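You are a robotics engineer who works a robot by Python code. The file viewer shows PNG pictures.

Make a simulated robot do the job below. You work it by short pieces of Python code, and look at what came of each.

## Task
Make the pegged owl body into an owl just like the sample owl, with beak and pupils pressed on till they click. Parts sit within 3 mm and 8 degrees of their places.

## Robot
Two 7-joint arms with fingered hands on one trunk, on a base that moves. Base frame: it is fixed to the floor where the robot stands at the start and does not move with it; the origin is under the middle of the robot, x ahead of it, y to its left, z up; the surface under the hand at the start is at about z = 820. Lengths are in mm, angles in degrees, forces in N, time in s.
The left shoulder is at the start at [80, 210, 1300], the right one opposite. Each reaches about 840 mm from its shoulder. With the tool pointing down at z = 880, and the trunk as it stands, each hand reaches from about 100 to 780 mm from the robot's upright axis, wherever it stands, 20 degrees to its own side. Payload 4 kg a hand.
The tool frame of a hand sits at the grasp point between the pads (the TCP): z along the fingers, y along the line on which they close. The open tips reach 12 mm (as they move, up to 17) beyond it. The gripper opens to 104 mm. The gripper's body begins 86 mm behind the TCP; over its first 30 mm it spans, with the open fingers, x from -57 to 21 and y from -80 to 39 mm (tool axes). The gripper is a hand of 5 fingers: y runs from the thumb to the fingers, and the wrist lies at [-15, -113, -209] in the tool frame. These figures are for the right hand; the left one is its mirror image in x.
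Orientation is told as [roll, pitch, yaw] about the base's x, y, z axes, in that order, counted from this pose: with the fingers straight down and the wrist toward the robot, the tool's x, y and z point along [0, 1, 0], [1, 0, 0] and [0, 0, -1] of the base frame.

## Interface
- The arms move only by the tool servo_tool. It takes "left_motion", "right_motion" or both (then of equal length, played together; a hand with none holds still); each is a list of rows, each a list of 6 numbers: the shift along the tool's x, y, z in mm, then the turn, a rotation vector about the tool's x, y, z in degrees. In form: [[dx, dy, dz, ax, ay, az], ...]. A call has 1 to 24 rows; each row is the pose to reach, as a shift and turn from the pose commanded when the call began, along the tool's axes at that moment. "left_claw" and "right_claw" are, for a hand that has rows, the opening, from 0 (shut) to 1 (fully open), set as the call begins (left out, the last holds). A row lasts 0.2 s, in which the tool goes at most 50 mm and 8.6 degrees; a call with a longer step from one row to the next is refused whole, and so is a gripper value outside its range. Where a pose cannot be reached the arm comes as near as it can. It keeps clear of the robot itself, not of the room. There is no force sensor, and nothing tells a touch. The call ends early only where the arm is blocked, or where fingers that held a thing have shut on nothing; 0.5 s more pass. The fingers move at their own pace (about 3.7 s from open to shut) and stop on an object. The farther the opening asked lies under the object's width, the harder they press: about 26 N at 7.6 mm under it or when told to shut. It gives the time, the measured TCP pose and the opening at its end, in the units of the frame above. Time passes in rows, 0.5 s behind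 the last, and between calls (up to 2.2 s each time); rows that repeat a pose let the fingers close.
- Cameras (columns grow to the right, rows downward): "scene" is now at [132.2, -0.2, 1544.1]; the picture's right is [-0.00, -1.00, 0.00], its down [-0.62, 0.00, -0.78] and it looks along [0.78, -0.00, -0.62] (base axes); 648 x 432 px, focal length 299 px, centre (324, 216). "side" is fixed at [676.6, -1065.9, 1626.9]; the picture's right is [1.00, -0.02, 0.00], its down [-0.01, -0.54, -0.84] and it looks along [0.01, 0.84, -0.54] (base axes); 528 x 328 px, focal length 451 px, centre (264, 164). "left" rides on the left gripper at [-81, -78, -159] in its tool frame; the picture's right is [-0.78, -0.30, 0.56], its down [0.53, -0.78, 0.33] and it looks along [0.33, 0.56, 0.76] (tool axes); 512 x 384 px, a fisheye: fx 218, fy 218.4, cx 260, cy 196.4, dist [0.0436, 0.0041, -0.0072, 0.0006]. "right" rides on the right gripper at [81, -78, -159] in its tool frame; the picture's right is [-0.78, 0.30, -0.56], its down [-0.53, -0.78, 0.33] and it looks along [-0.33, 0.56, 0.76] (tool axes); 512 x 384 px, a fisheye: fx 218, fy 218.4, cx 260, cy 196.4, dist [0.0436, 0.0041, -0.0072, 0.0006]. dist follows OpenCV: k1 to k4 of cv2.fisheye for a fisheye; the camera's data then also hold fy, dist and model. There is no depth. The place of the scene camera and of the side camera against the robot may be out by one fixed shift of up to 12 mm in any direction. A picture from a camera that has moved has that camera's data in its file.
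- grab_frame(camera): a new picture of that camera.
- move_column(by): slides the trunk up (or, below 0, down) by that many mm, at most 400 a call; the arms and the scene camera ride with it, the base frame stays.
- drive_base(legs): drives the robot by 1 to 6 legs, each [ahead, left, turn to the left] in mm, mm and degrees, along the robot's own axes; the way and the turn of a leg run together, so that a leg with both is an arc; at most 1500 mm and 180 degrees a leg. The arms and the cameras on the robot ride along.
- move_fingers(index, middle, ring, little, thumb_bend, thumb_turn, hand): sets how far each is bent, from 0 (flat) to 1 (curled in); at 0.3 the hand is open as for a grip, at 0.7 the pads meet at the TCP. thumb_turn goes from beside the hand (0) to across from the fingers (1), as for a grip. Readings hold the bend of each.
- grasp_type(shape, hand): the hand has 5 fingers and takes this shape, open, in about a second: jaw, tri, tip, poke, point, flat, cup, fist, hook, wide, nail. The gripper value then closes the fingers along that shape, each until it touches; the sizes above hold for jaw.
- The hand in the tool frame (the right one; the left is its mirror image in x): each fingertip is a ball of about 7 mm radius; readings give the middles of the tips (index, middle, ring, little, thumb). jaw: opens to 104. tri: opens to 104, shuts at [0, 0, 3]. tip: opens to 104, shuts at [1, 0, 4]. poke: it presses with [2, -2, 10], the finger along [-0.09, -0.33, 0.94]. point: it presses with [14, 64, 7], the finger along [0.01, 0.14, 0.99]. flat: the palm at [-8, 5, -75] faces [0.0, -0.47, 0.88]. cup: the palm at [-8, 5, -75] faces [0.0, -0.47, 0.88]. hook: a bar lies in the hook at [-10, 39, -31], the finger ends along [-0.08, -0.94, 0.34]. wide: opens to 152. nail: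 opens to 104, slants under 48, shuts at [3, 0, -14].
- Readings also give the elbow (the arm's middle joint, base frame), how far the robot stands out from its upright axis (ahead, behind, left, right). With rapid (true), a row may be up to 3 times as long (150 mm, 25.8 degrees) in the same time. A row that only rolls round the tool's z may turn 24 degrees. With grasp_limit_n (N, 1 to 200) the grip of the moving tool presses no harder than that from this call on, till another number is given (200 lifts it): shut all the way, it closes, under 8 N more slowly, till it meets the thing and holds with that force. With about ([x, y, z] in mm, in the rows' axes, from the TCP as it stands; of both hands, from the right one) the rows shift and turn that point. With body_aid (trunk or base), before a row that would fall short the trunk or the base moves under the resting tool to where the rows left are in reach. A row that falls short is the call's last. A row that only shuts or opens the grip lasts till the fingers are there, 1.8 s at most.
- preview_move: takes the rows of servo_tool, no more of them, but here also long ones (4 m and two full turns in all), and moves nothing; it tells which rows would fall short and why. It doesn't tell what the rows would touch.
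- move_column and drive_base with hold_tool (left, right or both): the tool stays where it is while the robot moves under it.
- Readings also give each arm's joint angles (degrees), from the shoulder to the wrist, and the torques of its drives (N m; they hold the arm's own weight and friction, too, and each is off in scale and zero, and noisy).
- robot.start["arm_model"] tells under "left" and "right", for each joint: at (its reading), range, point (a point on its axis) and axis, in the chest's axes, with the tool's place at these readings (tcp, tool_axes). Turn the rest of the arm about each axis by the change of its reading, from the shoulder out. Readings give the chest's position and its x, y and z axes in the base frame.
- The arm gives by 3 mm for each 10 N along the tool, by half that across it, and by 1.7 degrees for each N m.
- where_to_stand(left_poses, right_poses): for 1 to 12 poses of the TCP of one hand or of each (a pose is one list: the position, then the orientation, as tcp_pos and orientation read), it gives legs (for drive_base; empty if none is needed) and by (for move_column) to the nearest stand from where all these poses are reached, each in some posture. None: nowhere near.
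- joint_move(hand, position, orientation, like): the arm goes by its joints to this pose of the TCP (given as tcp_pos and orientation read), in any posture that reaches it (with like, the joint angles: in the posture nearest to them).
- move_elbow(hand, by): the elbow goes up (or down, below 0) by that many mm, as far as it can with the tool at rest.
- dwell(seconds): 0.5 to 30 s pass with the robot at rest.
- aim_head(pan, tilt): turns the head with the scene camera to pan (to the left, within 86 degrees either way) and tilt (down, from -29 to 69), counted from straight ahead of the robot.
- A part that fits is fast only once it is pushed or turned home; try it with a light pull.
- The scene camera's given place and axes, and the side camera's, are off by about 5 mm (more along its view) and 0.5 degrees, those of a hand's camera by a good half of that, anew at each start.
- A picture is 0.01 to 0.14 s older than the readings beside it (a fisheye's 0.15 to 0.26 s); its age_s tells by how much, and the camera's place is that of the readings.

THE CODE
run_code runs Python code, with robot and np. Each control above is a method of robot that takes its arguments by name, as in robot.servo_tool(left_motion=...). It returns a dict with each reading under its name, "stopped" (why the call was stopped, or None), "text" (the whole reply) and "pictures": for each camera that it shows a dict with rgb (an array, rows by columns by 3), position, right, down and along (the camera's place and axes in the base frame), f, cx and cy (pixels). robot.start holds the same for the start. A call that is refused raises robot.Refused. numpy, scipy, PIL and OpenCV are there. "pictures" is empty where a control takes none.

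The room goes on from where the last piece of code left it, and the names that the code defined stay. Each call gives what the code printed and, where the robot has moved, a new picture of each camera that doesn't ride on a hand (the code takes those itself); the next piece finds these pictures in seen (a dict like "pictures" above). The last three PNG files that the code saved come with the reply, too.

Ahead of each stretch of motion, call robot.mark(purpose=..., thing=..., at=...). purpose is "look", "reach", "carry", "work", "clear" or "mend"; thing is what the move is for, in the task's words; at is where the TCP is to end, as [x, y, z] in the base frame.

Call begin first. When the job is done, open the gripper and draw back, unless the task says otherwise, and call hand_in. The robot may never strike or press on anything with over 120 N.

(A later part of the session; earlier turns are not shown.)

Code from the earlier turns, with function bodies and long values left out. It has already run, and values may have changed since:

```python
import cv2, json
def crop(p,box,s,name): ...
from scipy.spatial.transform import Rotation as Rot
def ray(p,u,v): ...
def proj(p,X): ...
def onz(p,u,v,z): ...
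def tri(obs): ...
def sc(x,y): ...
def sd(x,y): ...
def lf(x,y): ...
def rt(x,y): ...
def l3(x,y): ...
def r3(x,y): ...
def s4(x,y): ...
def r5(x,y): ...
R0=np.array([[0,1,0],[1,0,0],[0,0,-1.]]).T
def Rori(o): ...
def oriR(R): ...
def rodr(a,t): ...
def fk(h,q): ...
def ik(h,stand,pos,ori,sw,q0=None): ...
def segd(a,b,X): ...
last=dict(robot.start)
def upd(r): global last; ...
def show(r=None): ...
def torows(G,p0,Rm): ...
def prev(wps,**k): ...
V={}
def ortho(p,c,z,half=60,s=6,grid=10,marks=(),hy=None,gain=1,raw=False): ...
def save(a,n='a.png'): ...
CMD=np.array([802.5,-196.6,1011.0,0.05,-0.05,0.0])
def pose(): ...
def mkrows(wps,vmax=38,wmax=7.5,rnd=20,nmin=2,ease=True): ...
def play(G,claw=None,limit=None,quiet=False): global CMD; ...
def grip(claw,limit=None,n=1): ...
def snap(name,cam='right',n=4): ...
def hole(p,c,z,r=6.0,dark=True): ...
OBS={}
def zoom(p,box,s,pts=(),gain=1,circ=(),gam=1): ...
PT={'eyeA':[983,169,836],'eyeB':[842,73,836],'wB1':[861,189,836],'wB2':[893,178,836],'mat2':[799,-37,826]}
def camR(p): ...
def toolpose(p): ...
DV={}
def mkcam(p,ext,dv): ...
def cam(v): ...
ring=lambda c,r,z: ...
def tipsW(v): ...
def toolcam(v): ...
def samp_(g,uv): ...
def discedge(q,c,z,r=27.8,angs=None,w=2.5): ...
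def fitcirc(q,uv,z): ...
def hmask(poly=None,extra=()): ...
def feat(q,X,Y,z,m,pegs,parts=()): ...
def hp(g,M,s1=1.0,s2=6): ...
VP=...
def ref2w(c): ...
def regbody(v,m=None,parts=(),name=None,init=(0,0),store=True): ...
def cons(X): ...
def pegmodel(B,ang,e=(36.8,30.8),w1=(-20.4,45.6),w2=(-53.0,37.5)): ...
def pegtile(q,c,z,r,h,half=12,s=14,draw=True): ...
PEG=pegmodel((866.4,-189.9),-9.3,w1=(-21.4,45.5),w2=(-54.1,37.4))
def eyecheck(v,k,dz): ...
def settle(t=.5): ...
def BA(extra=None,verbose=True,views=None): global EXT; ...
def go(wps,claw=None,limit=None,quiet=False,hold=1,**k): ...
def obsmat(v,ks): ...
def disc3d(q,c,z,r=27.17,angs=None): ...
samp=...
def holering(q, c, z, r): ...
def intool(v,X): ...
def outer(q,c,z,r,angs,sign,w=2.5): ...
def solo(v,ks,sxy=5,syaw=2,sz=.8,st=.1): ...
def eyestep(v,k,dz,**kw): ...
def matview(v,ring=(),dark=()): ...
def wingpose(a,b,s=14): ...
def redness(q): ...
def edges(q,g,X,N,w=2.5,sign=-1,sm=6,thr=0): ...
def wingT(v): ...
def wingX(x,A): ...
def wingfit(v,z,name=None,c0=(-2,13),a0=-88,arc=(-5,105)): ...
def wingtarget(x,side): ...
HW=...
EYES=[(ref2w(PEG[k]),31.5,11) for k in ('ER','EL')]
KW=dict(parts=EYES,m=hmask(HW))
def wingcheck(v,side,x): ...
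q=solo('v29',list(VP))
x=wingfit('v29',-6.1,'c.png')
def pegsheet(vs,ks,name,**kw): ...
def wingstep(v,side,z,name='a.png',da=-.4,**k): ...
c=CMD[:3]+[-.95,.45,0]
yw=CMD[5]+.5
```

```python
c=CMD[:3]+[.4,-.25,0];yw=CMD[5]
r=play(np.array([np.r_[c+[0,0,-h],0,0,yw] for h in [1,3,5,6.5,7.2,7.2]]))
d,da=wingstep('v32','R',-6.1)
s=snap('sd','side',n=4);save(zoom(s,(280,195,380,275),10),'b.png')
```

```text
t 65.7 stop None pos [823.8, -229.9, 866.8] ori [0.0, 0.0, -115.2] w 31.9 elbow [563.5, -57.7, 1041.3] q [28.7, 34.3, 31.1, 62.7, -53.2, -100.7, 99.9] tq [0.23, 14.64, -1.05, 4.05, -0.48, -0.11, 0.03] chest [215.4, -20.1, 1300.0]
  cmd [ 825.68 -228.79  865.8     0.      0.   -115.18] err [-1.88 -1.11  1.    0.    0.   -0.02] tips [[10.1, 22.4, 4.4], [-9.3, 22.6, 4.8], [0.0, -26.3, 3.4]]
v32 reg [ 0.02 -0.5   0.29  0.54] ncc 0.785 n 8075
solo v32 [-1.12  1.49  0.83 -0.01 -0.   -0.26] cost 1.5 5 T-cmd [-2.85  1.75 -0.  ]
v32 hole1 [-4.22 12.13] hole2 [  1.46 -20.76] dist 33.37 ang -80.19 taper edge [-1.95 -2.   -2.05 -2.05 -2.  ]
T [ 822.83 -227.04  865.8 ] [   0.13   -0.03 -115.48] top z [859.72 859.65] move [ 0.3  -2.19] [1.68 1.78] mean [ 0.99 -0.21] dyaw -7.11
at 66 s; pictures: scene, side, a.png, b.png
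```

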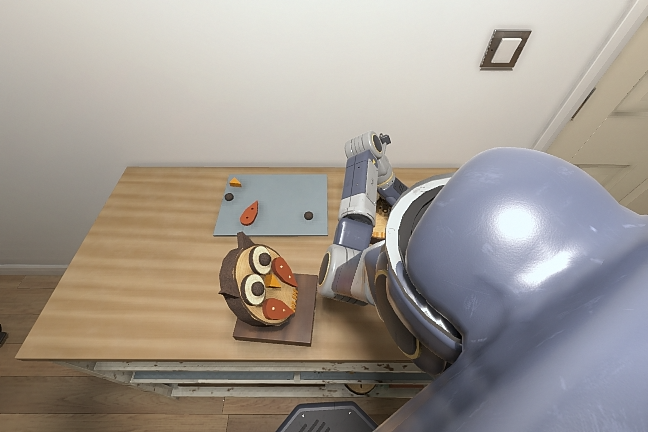

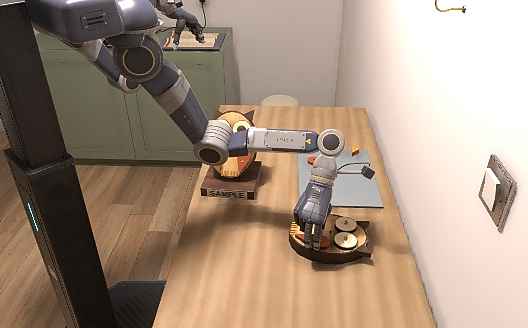

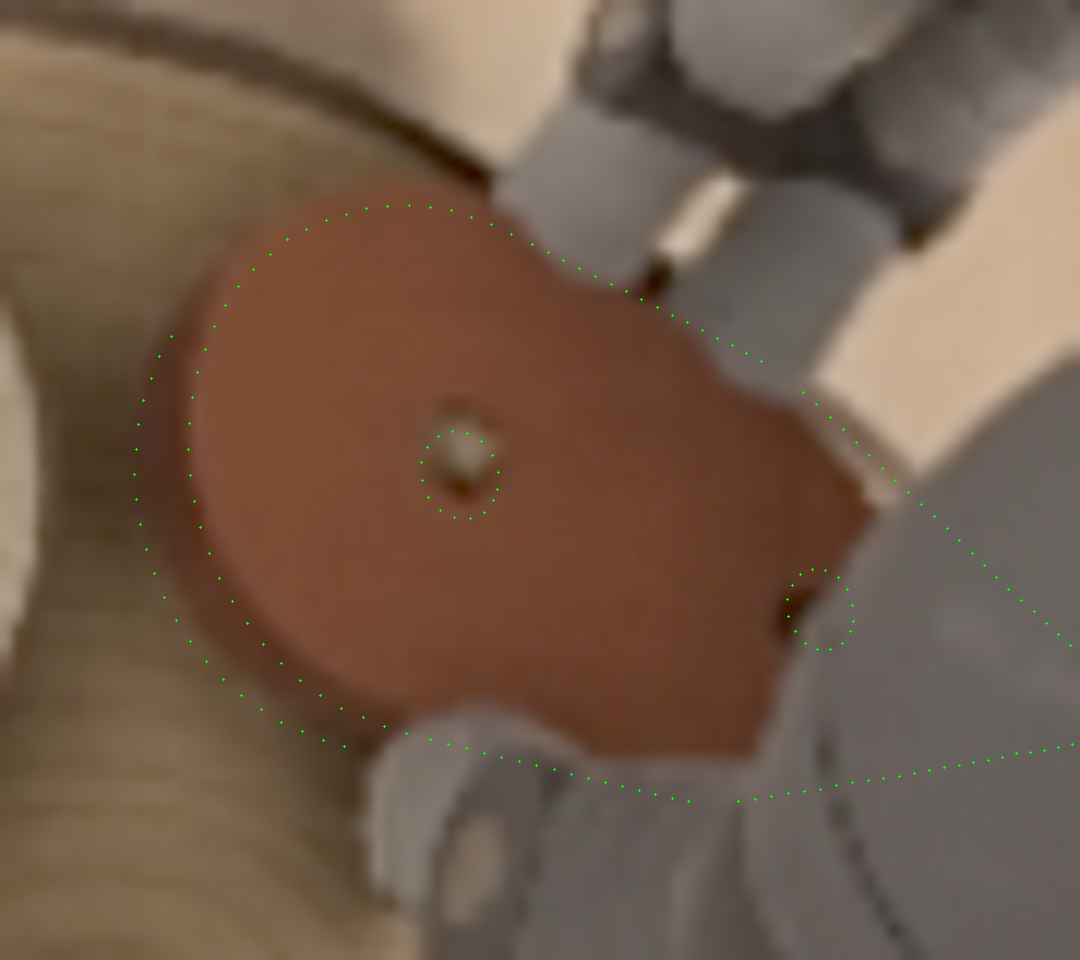

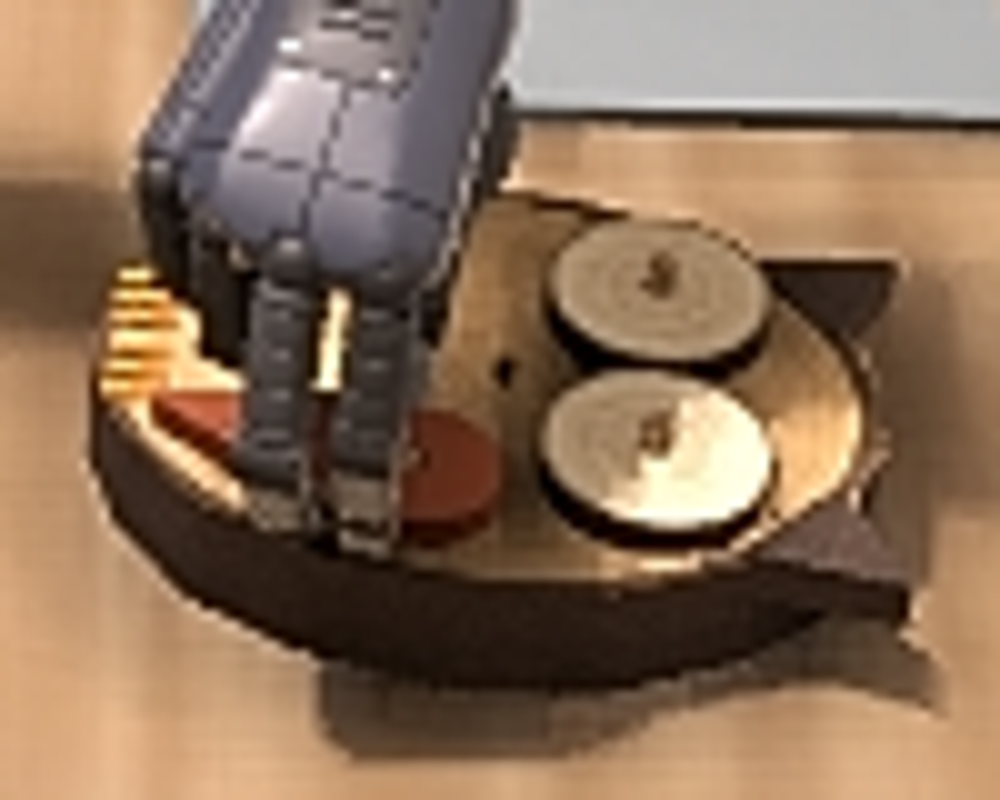

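```python
robot.mark(purpose='clear',thing='wing',at=[826,-229,905])
r=grip(.50)
r=go([([*CMD[:2],905],CMD[5])],vmax=22,hold=0,quiet=True)
snap('v33');crop(V['v33'],(100,150,340,384),4,'b.png')
g,y=wingpose('wB1','wB2',15);t=g+[2.2,-.8];print(g,y)
w=[([850,-150,925],-75),([895,40,925],10),([*t,900],y),([*t,868],y)]
print(prev(w,wmax=8.3))
```

```text
t 67.2 stop None pos [822.8, -229.3, 866.0] ori [-0.1, 0.2, -115.1] w 55.5 elbow [563.5, -57.7, 1041.3] q [28.7, 34.2, 31.2, 62.7, -53.1, -100.7, 99.8] tq [0.11, 14.68, -1.2, 4.28, -0.57, -0.09, 0.02] chest [215.6, -20.2, 1299.9]
  cmd [ 825.68 -228.79  865.8     0.      0.   -115.18] err [-2.88 -0.51  0.2  -0.1   0.2   0.08] tips [[9.5, 34.0, 3.9], [-8.6, 32.4, 3.6], [0.5, -37.8, 2.8]]
[873.84 184.85] 70.62325861975515
right hand would fall short: row 22 (row 22: joint 4 at its end (1 is at the shoulder); short by 13.0 mm and 213.0 degrees; another posture of the arm reaches the last pose; with body_aid the robot looks for a place from which the rows are in reach)
right fingertips at the last pose, as now bent (base frame): [[876.0, 218.0, 864.0], [893.0, 212.0, 864.0], [895.0, 169.0, 923.0], [906.0, 164.0, 930.0], [863.0, 152.0, 865.0]]
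at 68 s; pictures: scene, side, b.png
```

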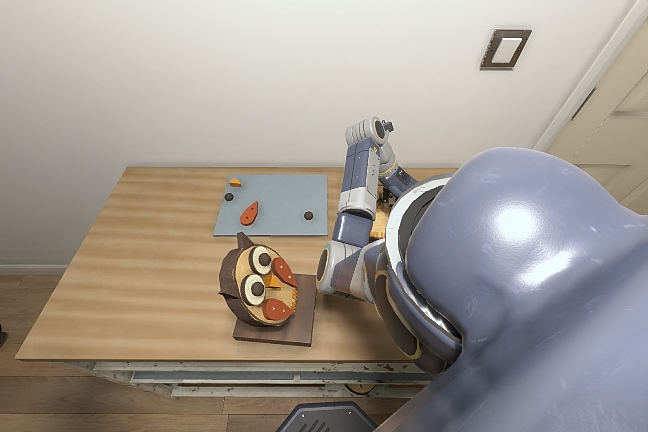

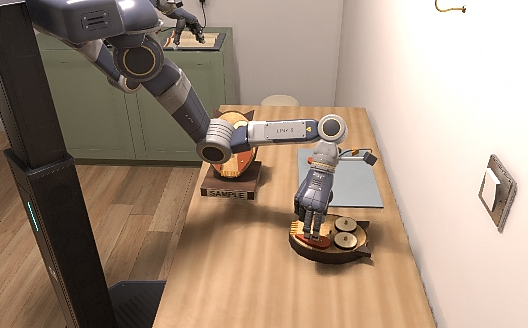

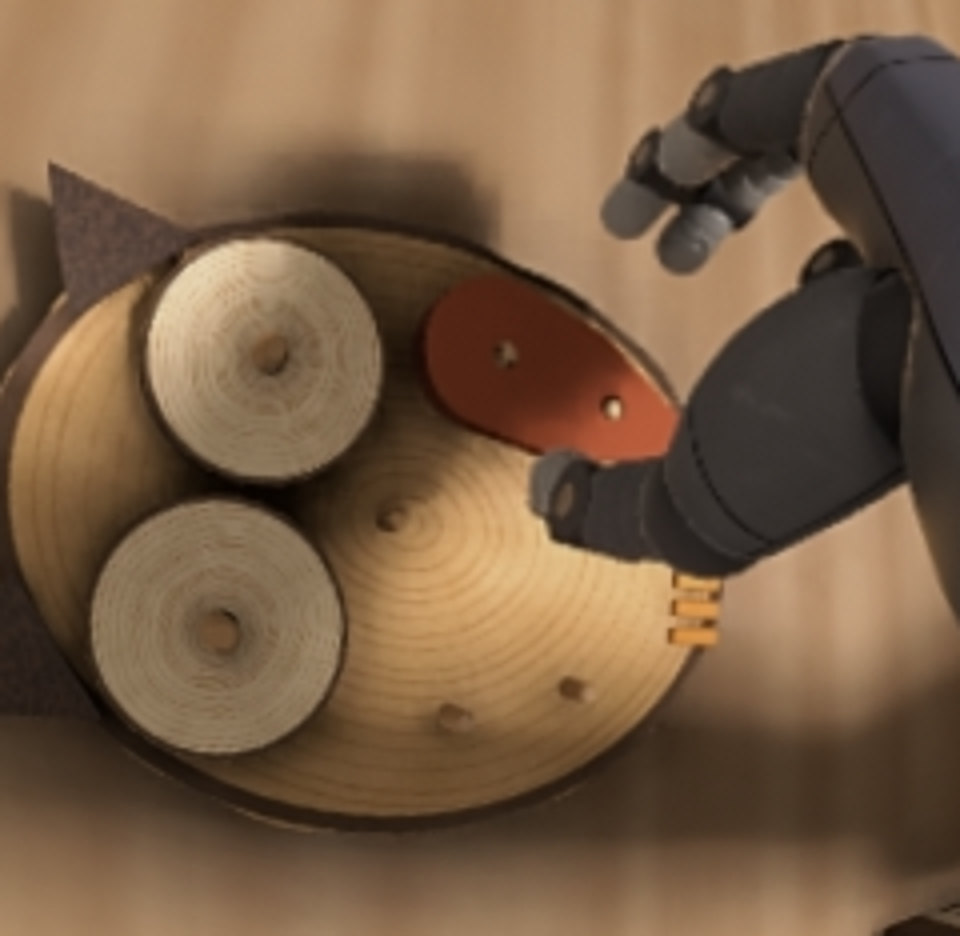

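```python
def torows(G,p0,Rm):
    out=[];pv=np.zeros(3)
    for g in G:
        v=np.degrees(Rot.from_matrix(Rm.T@Rori(g[3:])).as_rotvec());n=np.linalg.norm(v)
        if n>90 and v@pv<0: v=v*(1-360/n)
        pv=v;out.append(list(map(float,np.r_[Rm.T@(g[:3]-p0),v])))
    return out
w=[([850,-130,920],-68),([890,50,920],12),([*t,893],y)]
G=mkrows(w,wmax=8.4,ease=False);print(len(G));s_=robot.preview_move(right_motion=torows(G,*pose()))['text'];print(s_)
if s_.startswith('every'):
    robot.mark(purpose='reach',thing='wing',at=[*t,840])
    r=play(G,claw=.55)
    E=np.array(last['right_elbow']);W=CMD[:3]+Rori(CMD[3:])@[-15,-113,-209];print('clear',segd(E,W,samp))
```

```text
23
every row is in reach
right fingertips at the last pose, as now bent (base frame): [[876.0, 218.0, 889.0], [893.0, 212.0, 889.0], [895.0, 169.0, 948.0], [906.0, 164.0, 955.0], [863.0, 152.0, 890.0]]
t 73.5 stop None pos [875.3, 182.8, 892.8] ori [0.3, 0.0, 70.7] w 55.7 elbow [572.4, -38.9, 1051.2] q [20.1, 38.2, 3.9, 57.7, 26.3, -71.9, -52.1] tq [0.49, 18.5, 0.59, 5.95, 0.94, 0.61, 0.11] chest [217.4, -18.3, 1299.8]
  cmd [876.04 184.05 893.     0.     0.    70.62] err [-0.74 -1.25 -0.2   0.3   0.    0.08] tips [[8.2, 34.3, 4.5], [-9.1, 34.6, 4.2], [-0.5, -35.7, 3.4]]
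clear 113.88818225508577
at 73 s; pictures: scene, side
```

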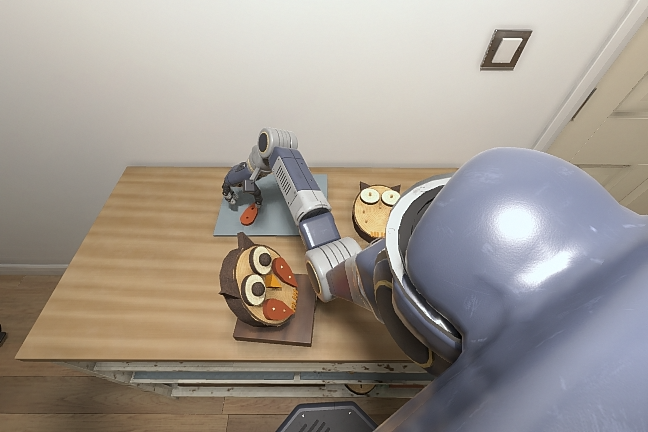

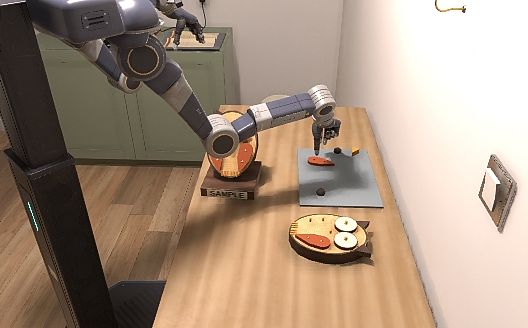

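```python
r=go([([*t,841.5],y)],vmax=15)
snap('v34');q=cam('v34');X=np.r_[hole(q,PT['wB1'],PT['wB1'][2])[0],PT['wB1'][2]];print(X-PT['wB1'],intool('v34',X),q['T'])
crop(q,(0,0,512,384),2,'c.png')
```

```text
t 75.1 stop None pos [873.5, 183.3, 840.5] ori [0.2, -0.1, 70.5] w 55.7 elbow [568.0, -39.7, 1049.5] q [20.1, 37.2, 4.4, 49.5, 27.9, -63.8, -56.8] tq [-0.03, 19.76, 0.18, 5.68, 0.78, 0.63, 0.11] chest [217.0, -18.5, 1299.8]
  cmd [876.04 184.05 841.5    0.     0.    70.62] err [-2.54 -0.75 -1.    0.2  -0.1  -0.12] tips [[8.2, 34.3, 4.5], [-9.1, 34.6, 4.2], [-0.5, -35.7, 3.4]]
[-0.62  0.84  0.  ] [16.07  0.88  7.19] [873.97 184.45 840.8 ]
at 75 s; pictures: scene, side, c.png
```

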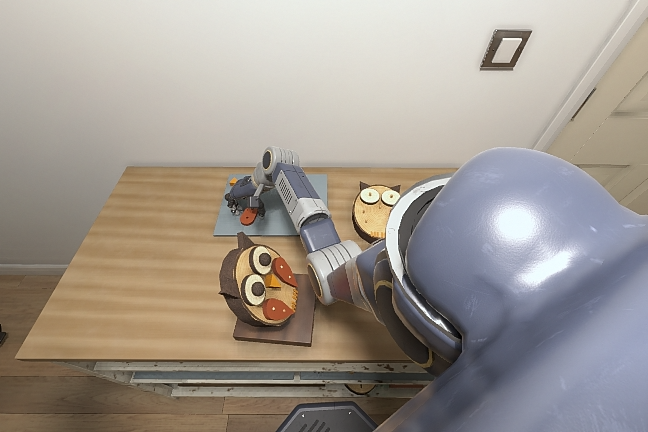

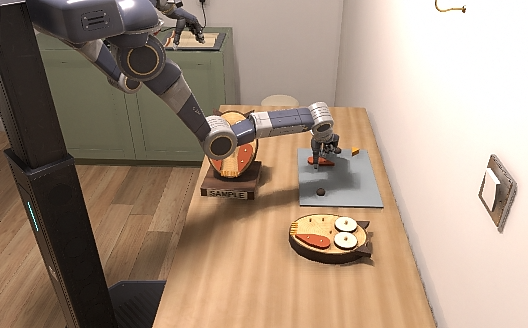

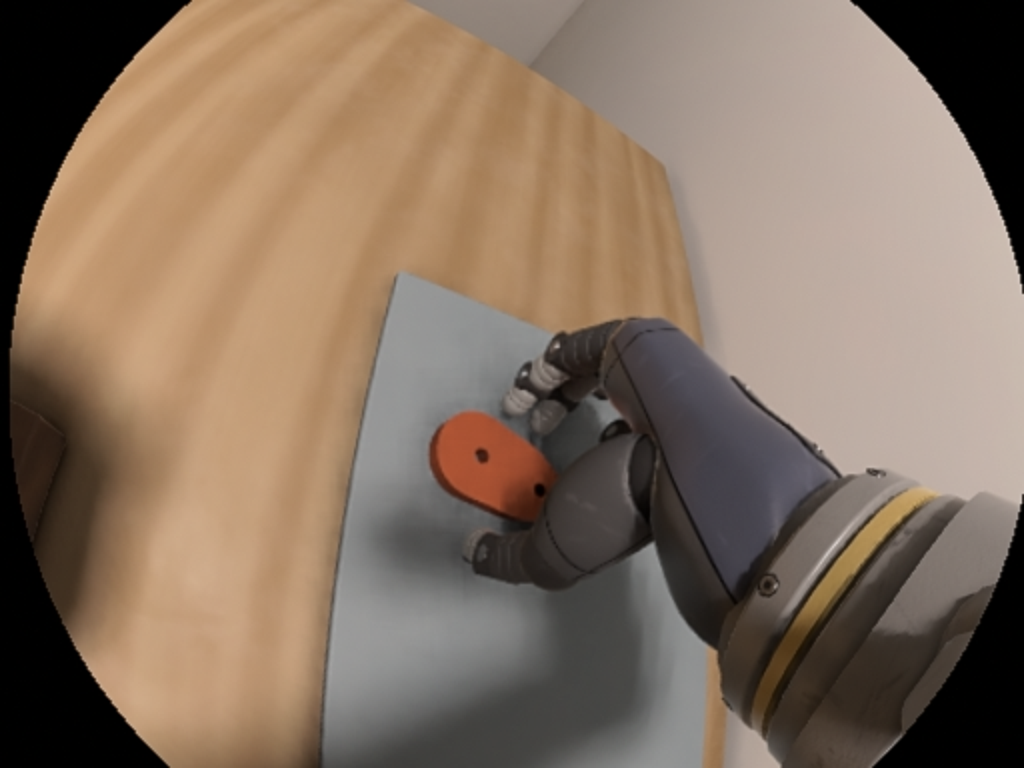

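```python
c=CMD[:3]+Rori(CMD[3:])@[.5,1.6,1.5]
r=play(np.array([[*c,0,0,y]]*8),claw=0,limit=10)
snap('v35');print(cam('v35')['T'])
zw=-(np.mean([cam('v35')['T'][2],V['v35']['tcp'][2]])-PT['wB1'][2]);print(zw)
x35=wingfit('v35',zw,'a.png',c0=(-2,16),arc=(-20,170))
if 28<last['right_gripper_width']<37:
    robot.mark(purpose='carry',thing='wing',at=[835,-143,867])
    r=play(np.array([np.r_[c+[0,0,h],0,0,y] for h in [2,7,15,23,31,37,40]]))
    snap('v36');xw=wingfit('v36',zw,'b.png',c0=(-2,16),arc=(-20,170))
```

```text
t 77.2 stop None pos [873.4, 184.8, 839.7] ori [0.2, 0.0, 70.5] w 32.8 elbow [568.7, -40.2, 1052.8] q [19.9, 37.4, 4.4, 49.0, 27.9, -63.4, -56.7] tq [0.53, 18.67, 0.18, 5.34, 0.6, 0.41, 0.08] chest [216.9, -18.5, 1299.8]
  cmd [876.1  185.73 840.     0.     0.    70.62] err [-2.7  -0.93 -0.3   0.2   0.   -0.12] tips [[8.8, 22.0, 4.4], [-9.3, 20.7, 4.7], [0.6, -27.2, 2.9]]
[873.72 186.45 840.47]
-6.347960109372707
v35 hole1 [-2.68 15.  ] hole2 [ -2.01 -18.91] dist 33.92 ang -88.88 taper edge [ 1.3   1.5   1.   -0.25  0.4 ]
t 78.9 stop None pos [873.0, 186.5, 878.8] ori [0.2, -0.1, 70.5] w 32.7 elbow [569.8, -38.5, 1050.8] q [19.8, 38.0, 4.0, 55.4, 26.6, -69.3, -52.8] tq [0.33, 19.76, 0.22, 5.77, 0.82, 0.5, 0.09] chest [217.1, -18.5, 1299.8]
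  cmd [876.1  185.73 880.     0.     0.    70.62] err [-3.1   0.77 -1.2   0.2  -0.1  -0.12] tips [[8.8, 22.0, 4.4], [-9.3, 20.7, 4.7], [1.2, -26.6, 3.2]]
v36 hole1 [-2.6  15.32] hole2 [ -2.16 -18.67] dist 34.0 ang -89.25 taper edge [ 0.85 -0.2   0.2  -0.25 -0.35]
at 79 s; pictures: scene, side, a.png, b.png
```

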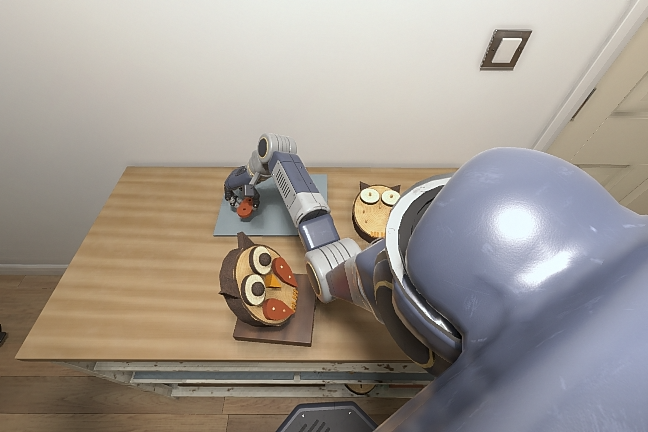

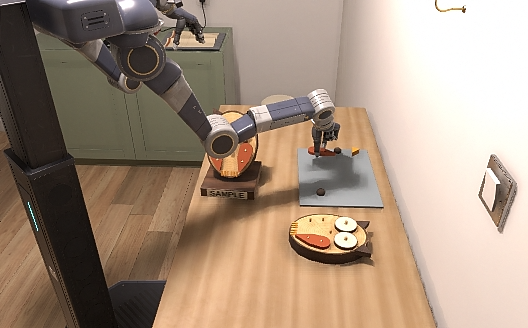

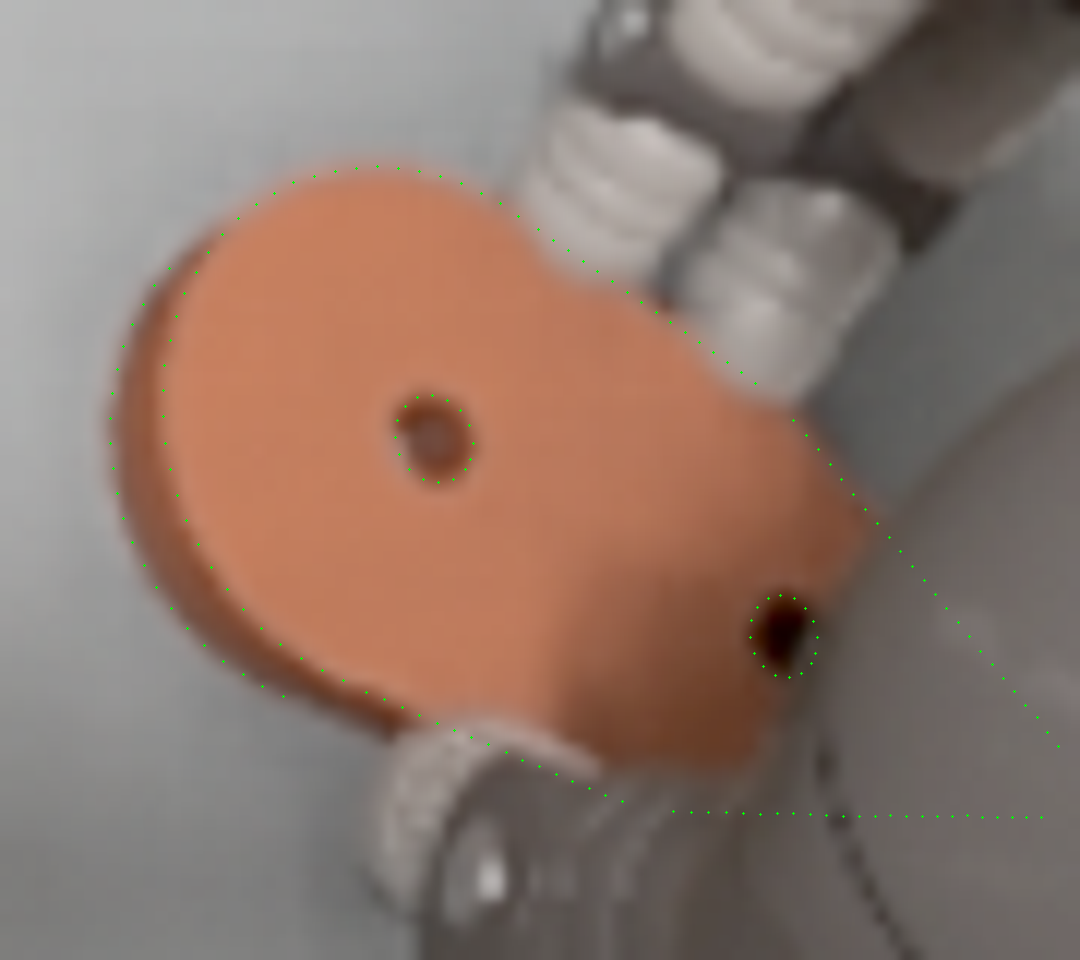

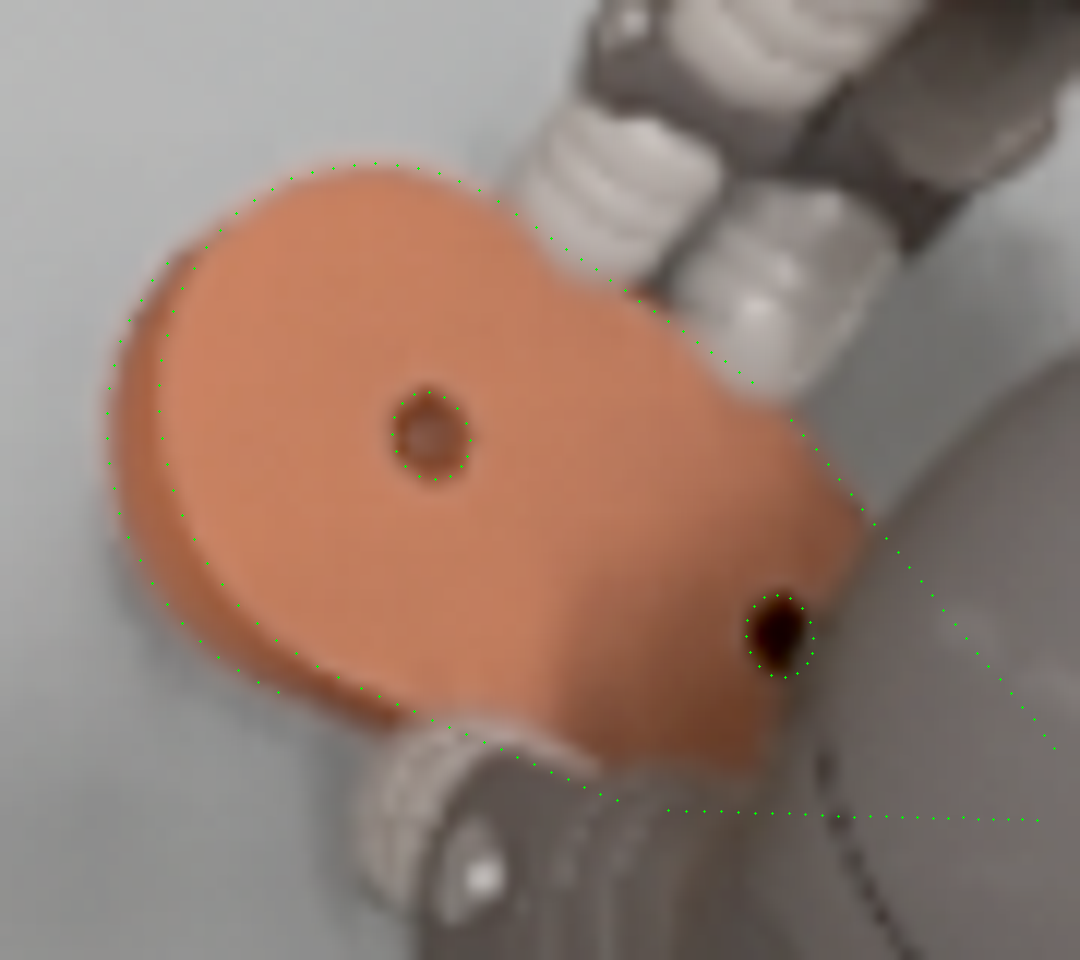

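```python
t,yw,dd=wingtarget(xw,'L');t=t+[2.9,-1.2];print(t,yw)
G=mkrows([([890,90,912],25),([850,-110,908],-68),([*t,900],yw)],rnd=10,wmax=8.4,ease=False)
G=np.vstack([G,[[*t,z,0,0,yw] for z in (893,887,883,881,880.5)]]);print(len(G))
s_=robot.preview_move(right_motion=torows(G[:24],*pose()))['text'];print(s_)
if s_.startswith('every'):
    r=play(G)
    WR=[(ref2w(PEG['R1'])+(ref2w(PEG['R2'])-ref2w(PEG['R1']))*a/33.9,rr_,11) for a,rr_ in [(0,24),(13,23),(26,22),(40,16),(55,10),(66,6)]]
    KW=dict(parts=EYES+WR,m=hmask(HW-[2,0]))
    snap('v37');DV['v37']=np.r_[-1,1,0,0,0,0.];regbody('v37',name='b.png',**KW);solo('v37',list(VP));x=wingfit('v37',zw,'a.png',c0=(-2,16),arc=(-20,170));d,da=wingcheck('v37','L',x)
    q=cam('v37');save(ortho(q,[870,-180],PT['b0'][2],half=100,hy=85,s=6,grid=20,gain=1.6,marks=[(*ref2w(c)[:2],2.8) for c in PEG.values()]),'c.png')
```

```text
[ 838.46 -144.95] -86.07270033043443
24
every row is in reach
right fingertips at the last pose, as now bent (base frame): [[847.0, -167.0, 876.0], [829.0, -167.0, 876.0], [811.0, -142.0, 945.0], [799.0, -143.0, 951.0], [836.0, -118.0, 877.0]]
t 83.9 stop None pos [837.3, -144.2, 878.8] ori [-0.1, 0.1, -85.9] w 32.7 elbow [520.6, -52.4, 1021.1] q [17.4, 26.2, 24.4, 75.2, -47.8, -97.1, 84.4] tq [0.26, 13.62, -0.96, 5.12, -1.06, 0.2, 0.09] chest [216.6, -19.5, 1300.6]
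  cmd [ 838.46 -144.95  880.5     0.      0.    -86.07] err [-1.16  0.75 -1.7  -0.1   0.1   0.17] tips [[8.8, 22.0, 4.4], [-9.3, 20.7, 4.7], [1.2, -26.6, 3.2]]
v37 reg [ 1.44  1.4  -0.1  -0.37] ncc 0.863 n 3077
solo v37 [-2.54 -0.54  0.29 -0.05 -0.01  0.25] cost 1.4 2 T-cmd [-4.33  0.43 -1.11]
v37 hole1 [-2.51 15.33] hole2 [ -1.95 -18.48] dist 33.82 ang -89.05 taper edge [-1.05 -0.85 -1.25 -1.5  -1.25]
T [ 834.13 -144.52  879.39] [  0.16   0.08 -85.68] top z [873.09 872.99] move [1.44 0.74] [1.38 1.09] mean [1.41 0.92] dyaw -0.59
at 84 s; pictures: scene, side, b.png, a.png, c.png
```

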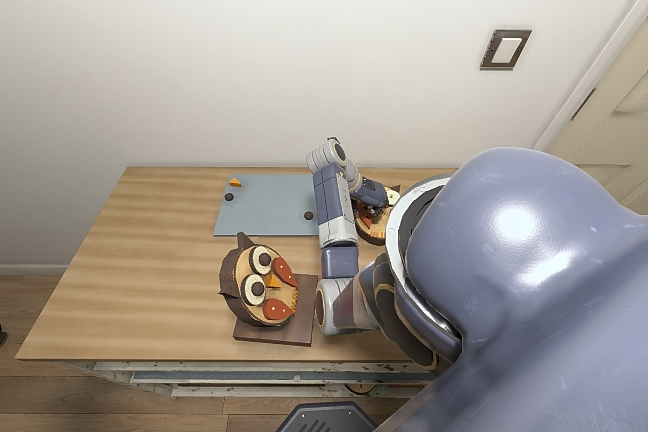

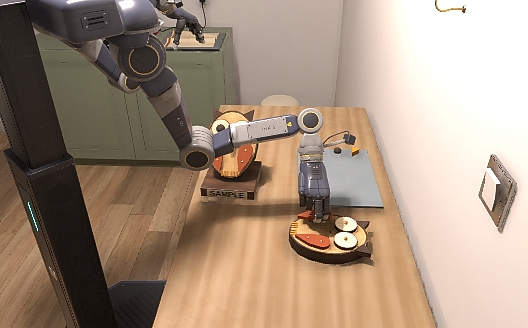

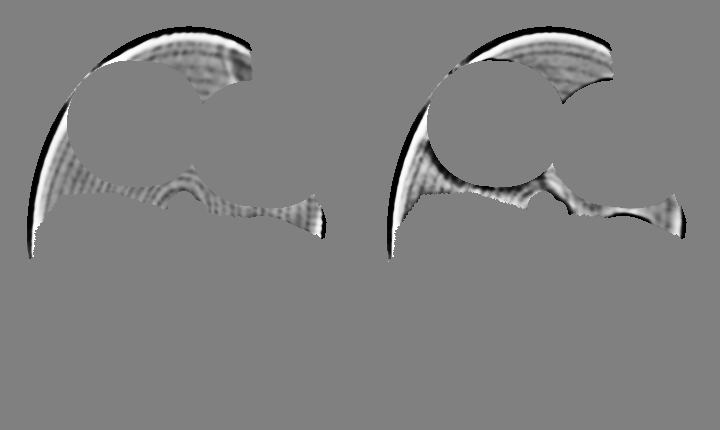

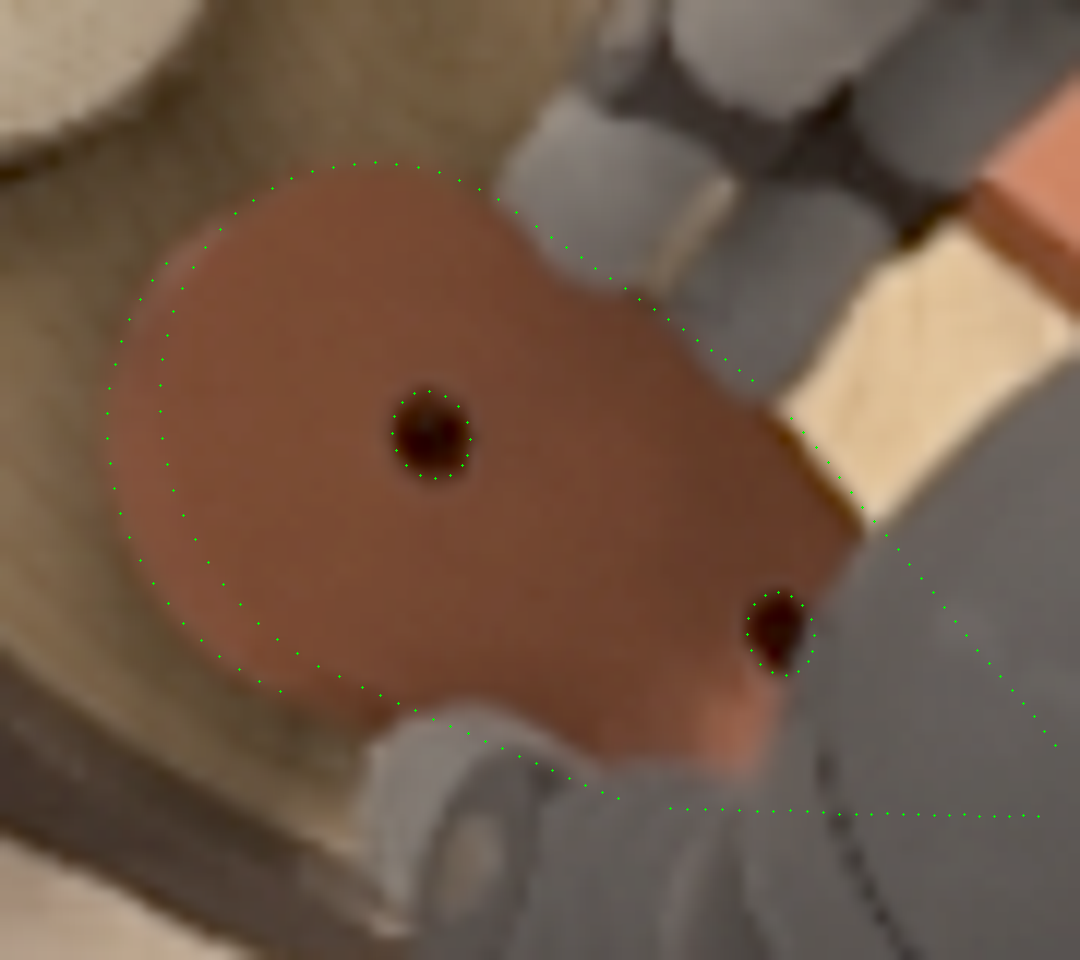

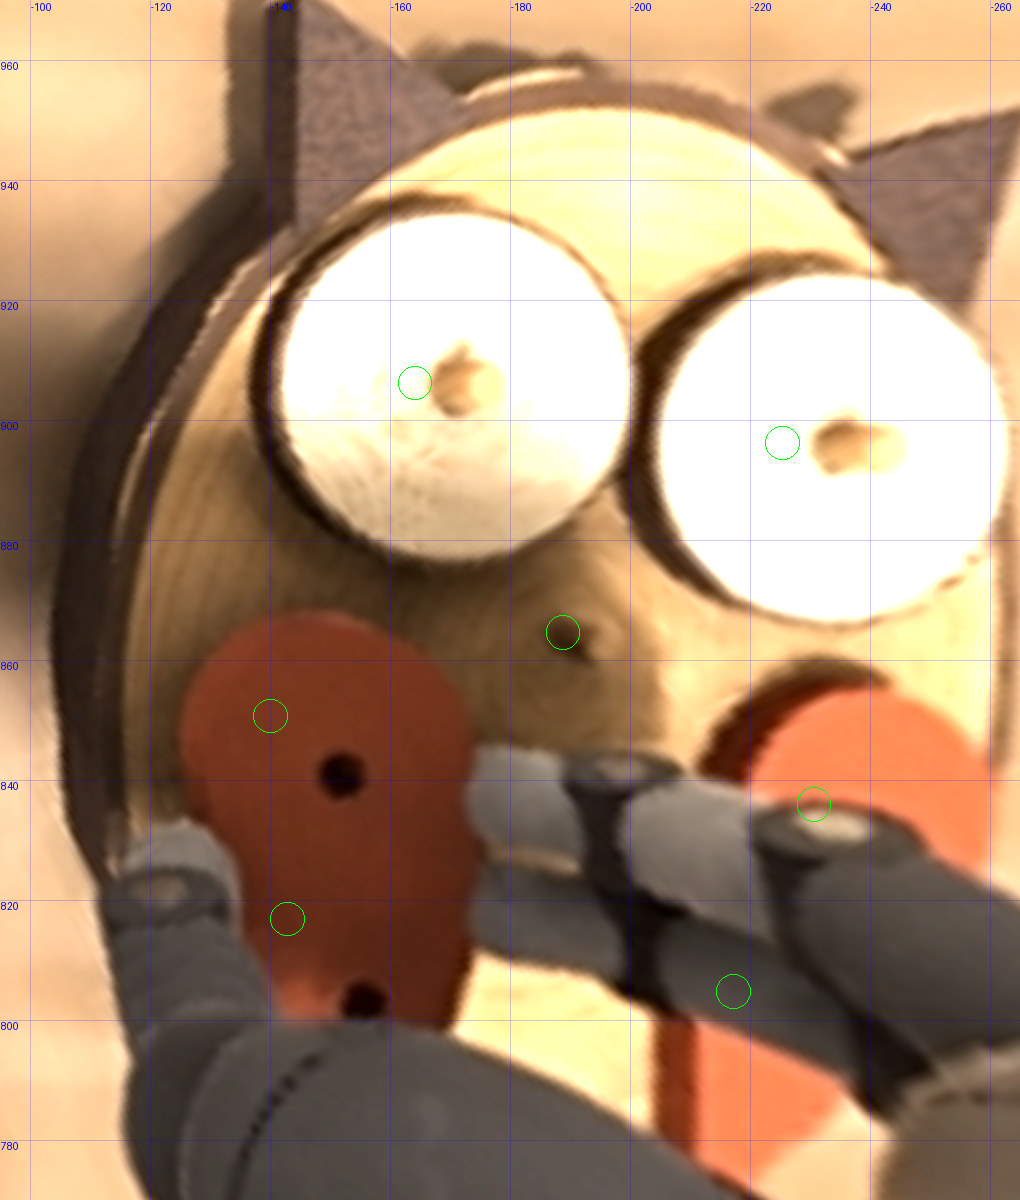

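```python
ZE=860.1
for k,n in [('EL','dL'),('ER','dR')]:
    cs=[]
    for v in ['v29','v30','v31','v32','v37']:
        q=cam(v);f_=fitcirc(q,discedge(q,ref2w(PEG[k]),ZE),ZE);print(k,v,f_);cs.append(f_[0])
    PT[n]=np.r_[np.mean(cs[:4],0)[:2],ZE]
def discobs(v,m,ks=('dL','dR')):
    for n in ks:
        q=cam(v);c=PT[n]
        for it in range(2):
            uv=discedge(q,c,ZE);ii=uv.round().astype(int);ii[:,0]=ii[:,0].clip(0,511);ii[:,1]=ii[:,1].clip(0,383);uv=uv[m[ii[:,1],ii[:,0]]>0]
            if len(uv)<22: break
            f_=fitcirc(q,uv,ZE);c=f_[0]
        else: OBS[(v,n)]=proj(q,[*c[:2],ZE]);print(n,c[:2]-PT[n][:2],f_[0][2].round(2),f_[1:],end='; ')
    print()
BK=list(VP)+['dL','dR']
discobs('v37',KW['m']);solo('v37',BK);d,da=wingcheck('v37','L',x)
solo('v37',['dL','dR'],syaw=.3);wingcheck('v37','L',x);solo('v37',BK,syaw=.2);d,da=wingcheck('v37','L',x)
```

```text
EL v29 (array([ 906.22, -164.99,   27.31]), np.float64(0.07), 60)
EL v30 (array([ 906.11, -164.8 ,   27.32]), np.float64(0.06), 60)
EL v31 (array([ 906.19, -164.87,   27.27]), np.float64(0.07), 60)
EL v32 (array([ 906.21, -164.97,   27.34]), np.float64(0.07), 60)
EL v37 (array([ 905.73, -165.02,   27.18]), np.float64(0.12), 60)
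ER v29 (array([ 896.12, -225.2 ,   27.29]), np.float64(0.08), 60)
ER v30 (array([ 896.12, -225.13,   27.28]), np.float64(0.09), 60)
ER v31 (array([ 896.26, -225.08,   27.19]), np.float64(0.08), 60)
ER v32 (array([ 896.09, -225.26,   27.29]), np.float64(0.08), 60)
ER v37 (array([ 896.12, -224.42,   27.17]), np.float64(0.15), 60)
dL [-0.5  -0.06] 27.19 (np.float64(0.15), 60); dR [-0.05  0.76] 27.21 (np.float64(0.2), 60); 
solo v37 [-1.98  0.29  1.16 -0.1  -0.04 -0.02] cost 7.0 4 T-cmd [-3.77  1.26 -0.24]
T [ 834.69 -143.69  880.26] [  0.2    0.02 -85.95] top z [873.96 873.84] move [ 0.86 -0.01] [0.81 0.18] mean [0.84 0.09] dyaw -0.32
solo v37 [-1.94  0.21  1.05 -0.12 -0.03 -0.05] cost 6.2 2 T-cmd [-3.73  1.19 -0.35]
T [ 834.72 -143.77  880.15] [  0.18   0.01 -85.98] top z [873.85 873.74] move [0.82 0.08] [0.78 0.25] mean [0.8  0.16] dyaw -0.29
solo v37 [-1.98  0.29  1.16 -0.1  -0.04 -0.01] cost 7.0 4 T-cmd [-3.78  1.26 -0.24]
T [ 834.68 -143.69  880.26] [  0.2    0.02 -85.95] top z [873.96 873.85] move [ 0.87 -0.  ] [0.82 0.19] mean [0.84 0.09] dyaw -0.33
at 84 s; pictures: none, as the robot has not moved
```

```python
c=CMD[:3]+[.5,.1,0];yw=CMD[5]-.3
r=play(np.array([np.r_[c+[0,0,-h],0,0,yw] for h in [1,2.5,4,5.5,7,7.5,7.5]]))
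def bodyview(v,init=None):
    snap(v);DV[v]=np.r_[DV[list(DV)[-1]][:2] if init is None else init,0,0,0,0];regbody(v,**KW);discobs(v,KW['m']);return solo(v,BK,syaw=.3)
def wingstep(v,side,z,name='a.png',**k):
    bodyview(v);x=wingfit(v,z,name,**k);return wingcheck(v,side,x)
d,da=wingstep('v38','L',zw,c0=(-2,16),arc=(-20,170))
```

```text
t 85.4 stop None pos [837.9, -145.2, 873.0] ori [-0.2, 0.1, -86.4] w 31.6 elbow [519.6, -51.6, 1023.8] q [17.5, 26.6, 24.5, 73.5, -47.9, -96.5, 85.6] tq [0.01, 15.41, -1.26, 5.02, -0.79, 0.41, 0.11] chest [216.3, -19.7, 1300.6]
  cmd [ 838.96 -144.85  873.      0.      0.    -86.37] err [-1.06 -0.35  0.   -0.2   0.1  -0.03] tips [[8.8, 22.0, 4.4], [-9.3, 20.7, 4.7], [-0.6, -27.0, 3.6]]
v38 reg [0.79 0.26 0.29 0.41] ncc 0.891 n 2861
dL [0.44 0.01] 27.2 (np.float64(0.14), 60); dR [0.84 0.81] 27.2 (np.float64(0.19), 60); 
solo v38 [-2.35  0.96  0.87 -0.06 -0.04 -0.18] cost 3.9 3 T-cmd [-2.85  1.58  0.36]
v38 hole1 [-2.77 14.99] hole2 [ -1.18 -19.1 ] dist 34.12 ang -87.32 taper edge [-1.  -1.  -1.2 -1.2 -1.1]
T [ 836.1  -143.27  873.36] [ -0.07  -0.02 -86.6 ] top z [866.99 867.03] move [-0.21 -0.5 ] [-0.32  0.33] mean [-0.27 -0.08] dyaw -1.4
at 85 s; pictures: scene, side, a.png
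```

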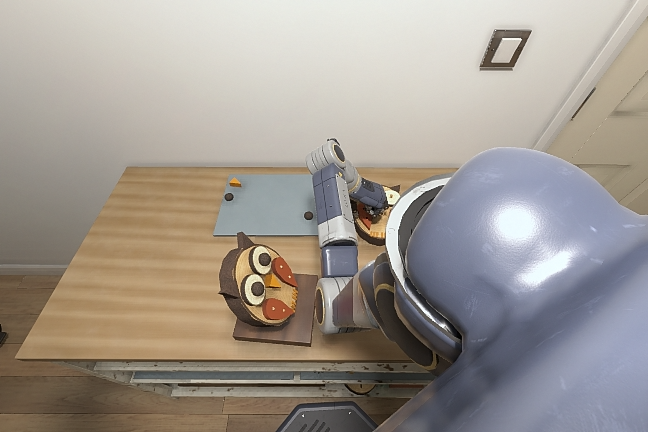

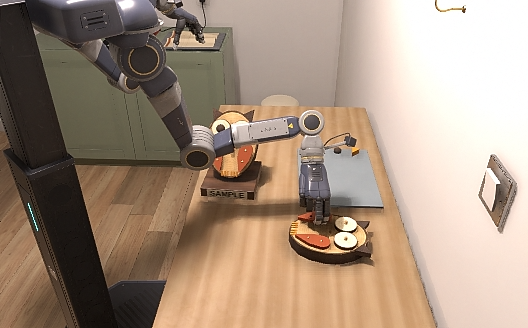

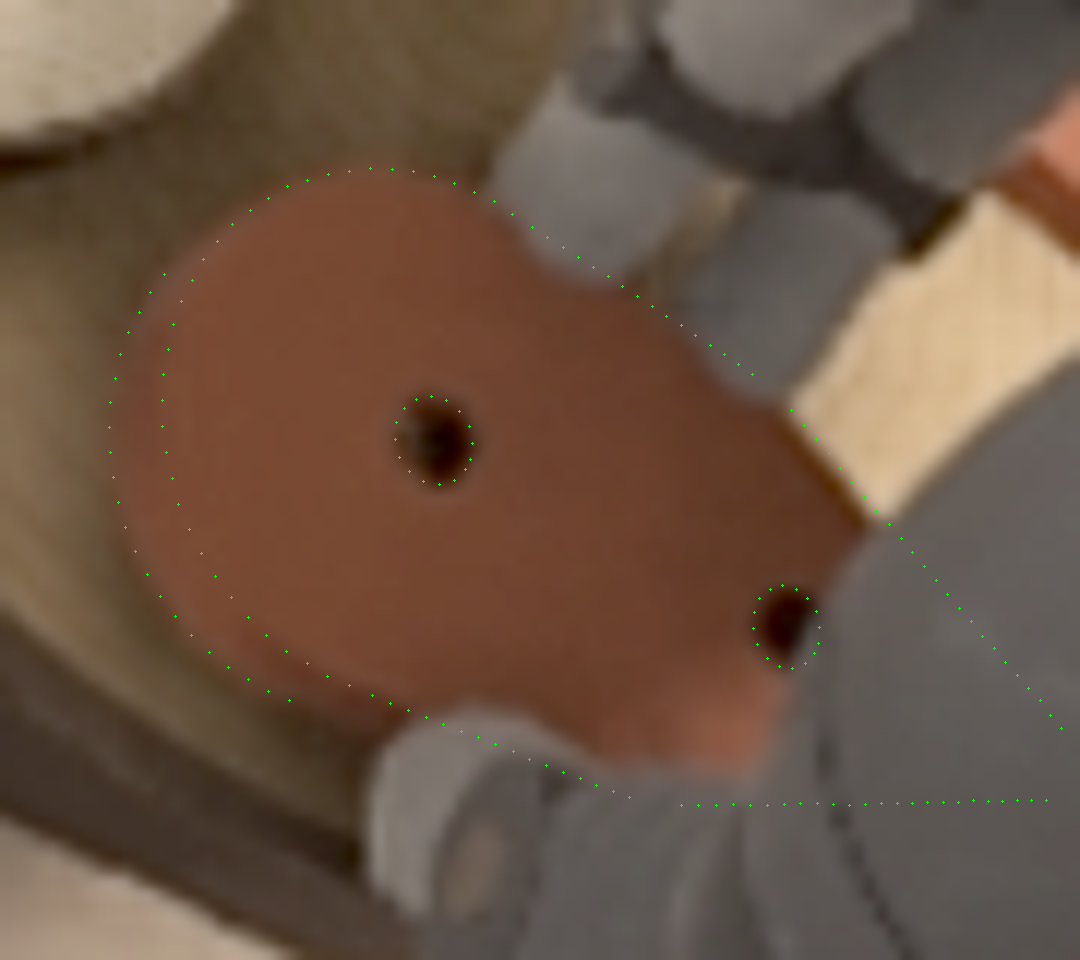

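```python
c=CMD[:3].copy();yw=CMD[5]+.4
r=play(np.array([np.r_[c+[0,0,-h],0,0,yw] for h in [1,3,5,6.4,7,7]]))
bodyview('v39');save(zoom(cam('v39'),(205,195,295,275),10,gam=.6),'a.png')
def sil(q,C,r=13,w=4.5,angs=np.arange(0,360,8)):
    dd=C-q['position'];dd/=np.linalg.norm(dd);e1=np.cross(dd,[0,0,1.]);e1/=np.linalg.norm(e1);e2=np.cross(e1,dd);th=np.radians(angs)
    N=np.cos(th)[:,None]*e1+np.sin(th)[:,None]*e2;uv,t,ok=edges(q,q['rgb'].astype(float)@[.2,.4,.4],C+r*N,N,w=w,sign=1,sm=5);return uv,t,ok
# body of revolution: support function on a grid of normal elevations
for name,C,vs in [('A',np.array([942,254,832.]),['v16','v17','v26','v27','v4','v2','v1','v15','v0']),('B',np.array([862,16,832.]),['v26','v27','v20','v22','v6','v0'])]:
    print(name)
    for it in range(2):
        o=[]
        for v in vs:
            q=cam(v);uv,t,ok=sil(q,C);D=np.array([ray(q,*u)[1] for u in uv]);o.append((q,*proj(q,q['position']+D.mean(0)*200)))
        C,e=tri(o)
    print(C,e);PT['pup'+name]=C;ims=[]
    for v in vs:
        q=cam(v);uv,t,ok=sil(q,C,angs=np.arange(0,360,30));dd=q['position']-C;print(v,'elev',round(np.degrees(np.arcsin(dd[2]/np.linalg.norm(dd)))),(13+t).round(1))
def facing(q,C,half=20,s=10,gam=.7):
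    dd=C-q['position'];dd/=np.linalg.norm(dd);e1=np.cross(dd,[0,0,1.]);e1/=np.linalg.norm(e1);e2=np.cross(e1,dd);a=(np.arange(2*half*s)+.5)/s-half
    uv=proj(q,C+a[None,:,None]*e1-a[:,None,None]*e2).astype(np.float32);return (255*(cv2.remap(q['rgb'],uv[...,0],uv[...,1],cv2.INTER_CUBIC)/255.)**gam).astype(np.uint8)
save(np.vstack([np.hstack([facing(cam(v),PT['pupA']) for v in ['v16','v26','v4']]),np.hstack([facing(cam(v),PT['pupB']) for v in ['v26','v22','v6']])]),'b.png')
```

```text
t 86.9 stop None pos [836.8, -144.1, 865.9] ori [-0.1, 0.0, -85.9] w 31.5 elbow [515.5, -49.1, 1023.6] q [17.5, 25.9, 24.5, 73.0, -47.6, -95.4, 86.0] tq [-0.15, 13.67, -1.03, 4.33, -0.79, 0.1, 0.07] chest [216.5, -19.4, 1300.6]
  cmd [ 838.96 -144.85  866.      0.      0.    -85.97] err [-2.16  0.75 -0.1  -0.1   0.    0.07] tips [[8.8, 22.0, 4.4], [-9.3, 20.7, 4.7], [0.5, -26.7, 3.9]]
v39 reg [0.25 0.05 0.38 0.07] ncc 0.889 n 2759
dL [-0.02 -0.19] 27.21 (np.float64(0.21), 60); dR [0.05 0.52] 27.28 (np.float64(0.19), 60); 
solo v39 [-2.32  1.48  0.66 -0.06 -0.03  0.03] cost 2.7 3 T-cmd [-3.45  1.09  0.44]
A
[944.34 254.56 829.19] [0.0, 0.1, 0.3, 0.0, 0.2, 0.1, 0.0, 0.1, 0.0]
v16 elev 65 [13.5 13.7 13.6 13.6 13.5 13.4 12.9 12.9 12.9 13.1 13.  13.3]
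v17 elev 64 [13.5 13.8 13.5 13.2 13.3 13.4 13.  13.1 12.9 13.1 13.1 13.2]
v26 elev 57 [15.8 14.1 13.1 12.6 12.5 12.9 12.7 12.7 13.1 13.3 13.7 14.3]
v27 elev 56 [15.7 14.  13.3 12.6 12.8 13.3 12.9 12.9 13.  13.1 13.3 14.4]
v4 elev 36 [13.2 12.8 12.1 11.7 11.9 12.9 13.1 13.2 12.5 11.7 12.1 13.3]
v2 elev 36 [13.8 12.9 12.3 11.8 11.9 12.7 12.9 13.  12.1 11.7 12.1 13.5]
v1 elev 42 [13.3 13.3 12.3 12.2 11.7 12.9 12.7 13.1 12.2 12.2 12.4 13.6]
v15 elev 68 [13.2 13.5 13.3 13.4 13.5 13.4 13.1 13.2 12.9 12.9 13.4 13.2]
v0 elev 38 [13.6 13.1 12.1 12.  11.3 12.5 12.6 12.8 12.7 11.6 12.5 14.7]
B
[862.64  15.03 828.93] [0.4, 0.1, 0.3, 0.2, 0.2, 0.3]
v26 elev 50 [13.6 13.7 12.4 12.1 12.2 12.7 13.6 12.8 13.  13.  13.5 13.8]
v27 elev 50 [13.  13.2 12.4 12.  12.8 13.5 13.5 13.4 13.3 12.9 13.1 13.1]
v20 elev 66 [15.  13.1 12.6 12.5 12.5 12.9 13.3 13.7 14.1 14.  13.7 16. ]
v22 elev 65 [15.4 13.3 12.8 12.8 13.  13.1 13.3 13.4 13.7 13.7 15.2 16. ]
v6 elev 62 [15.4 12.9 13.  12.8 13.2 13.5 13.5 13.2 13.4 13.4 14.8 16.2]
v0 elev 61 [13.  13.2 12.9 12.9 13.  13.4 13.2 13.3 13.4 13.3 13.2 13.1]
at 87 s; pictures: scene, side, a.png, b.png
```

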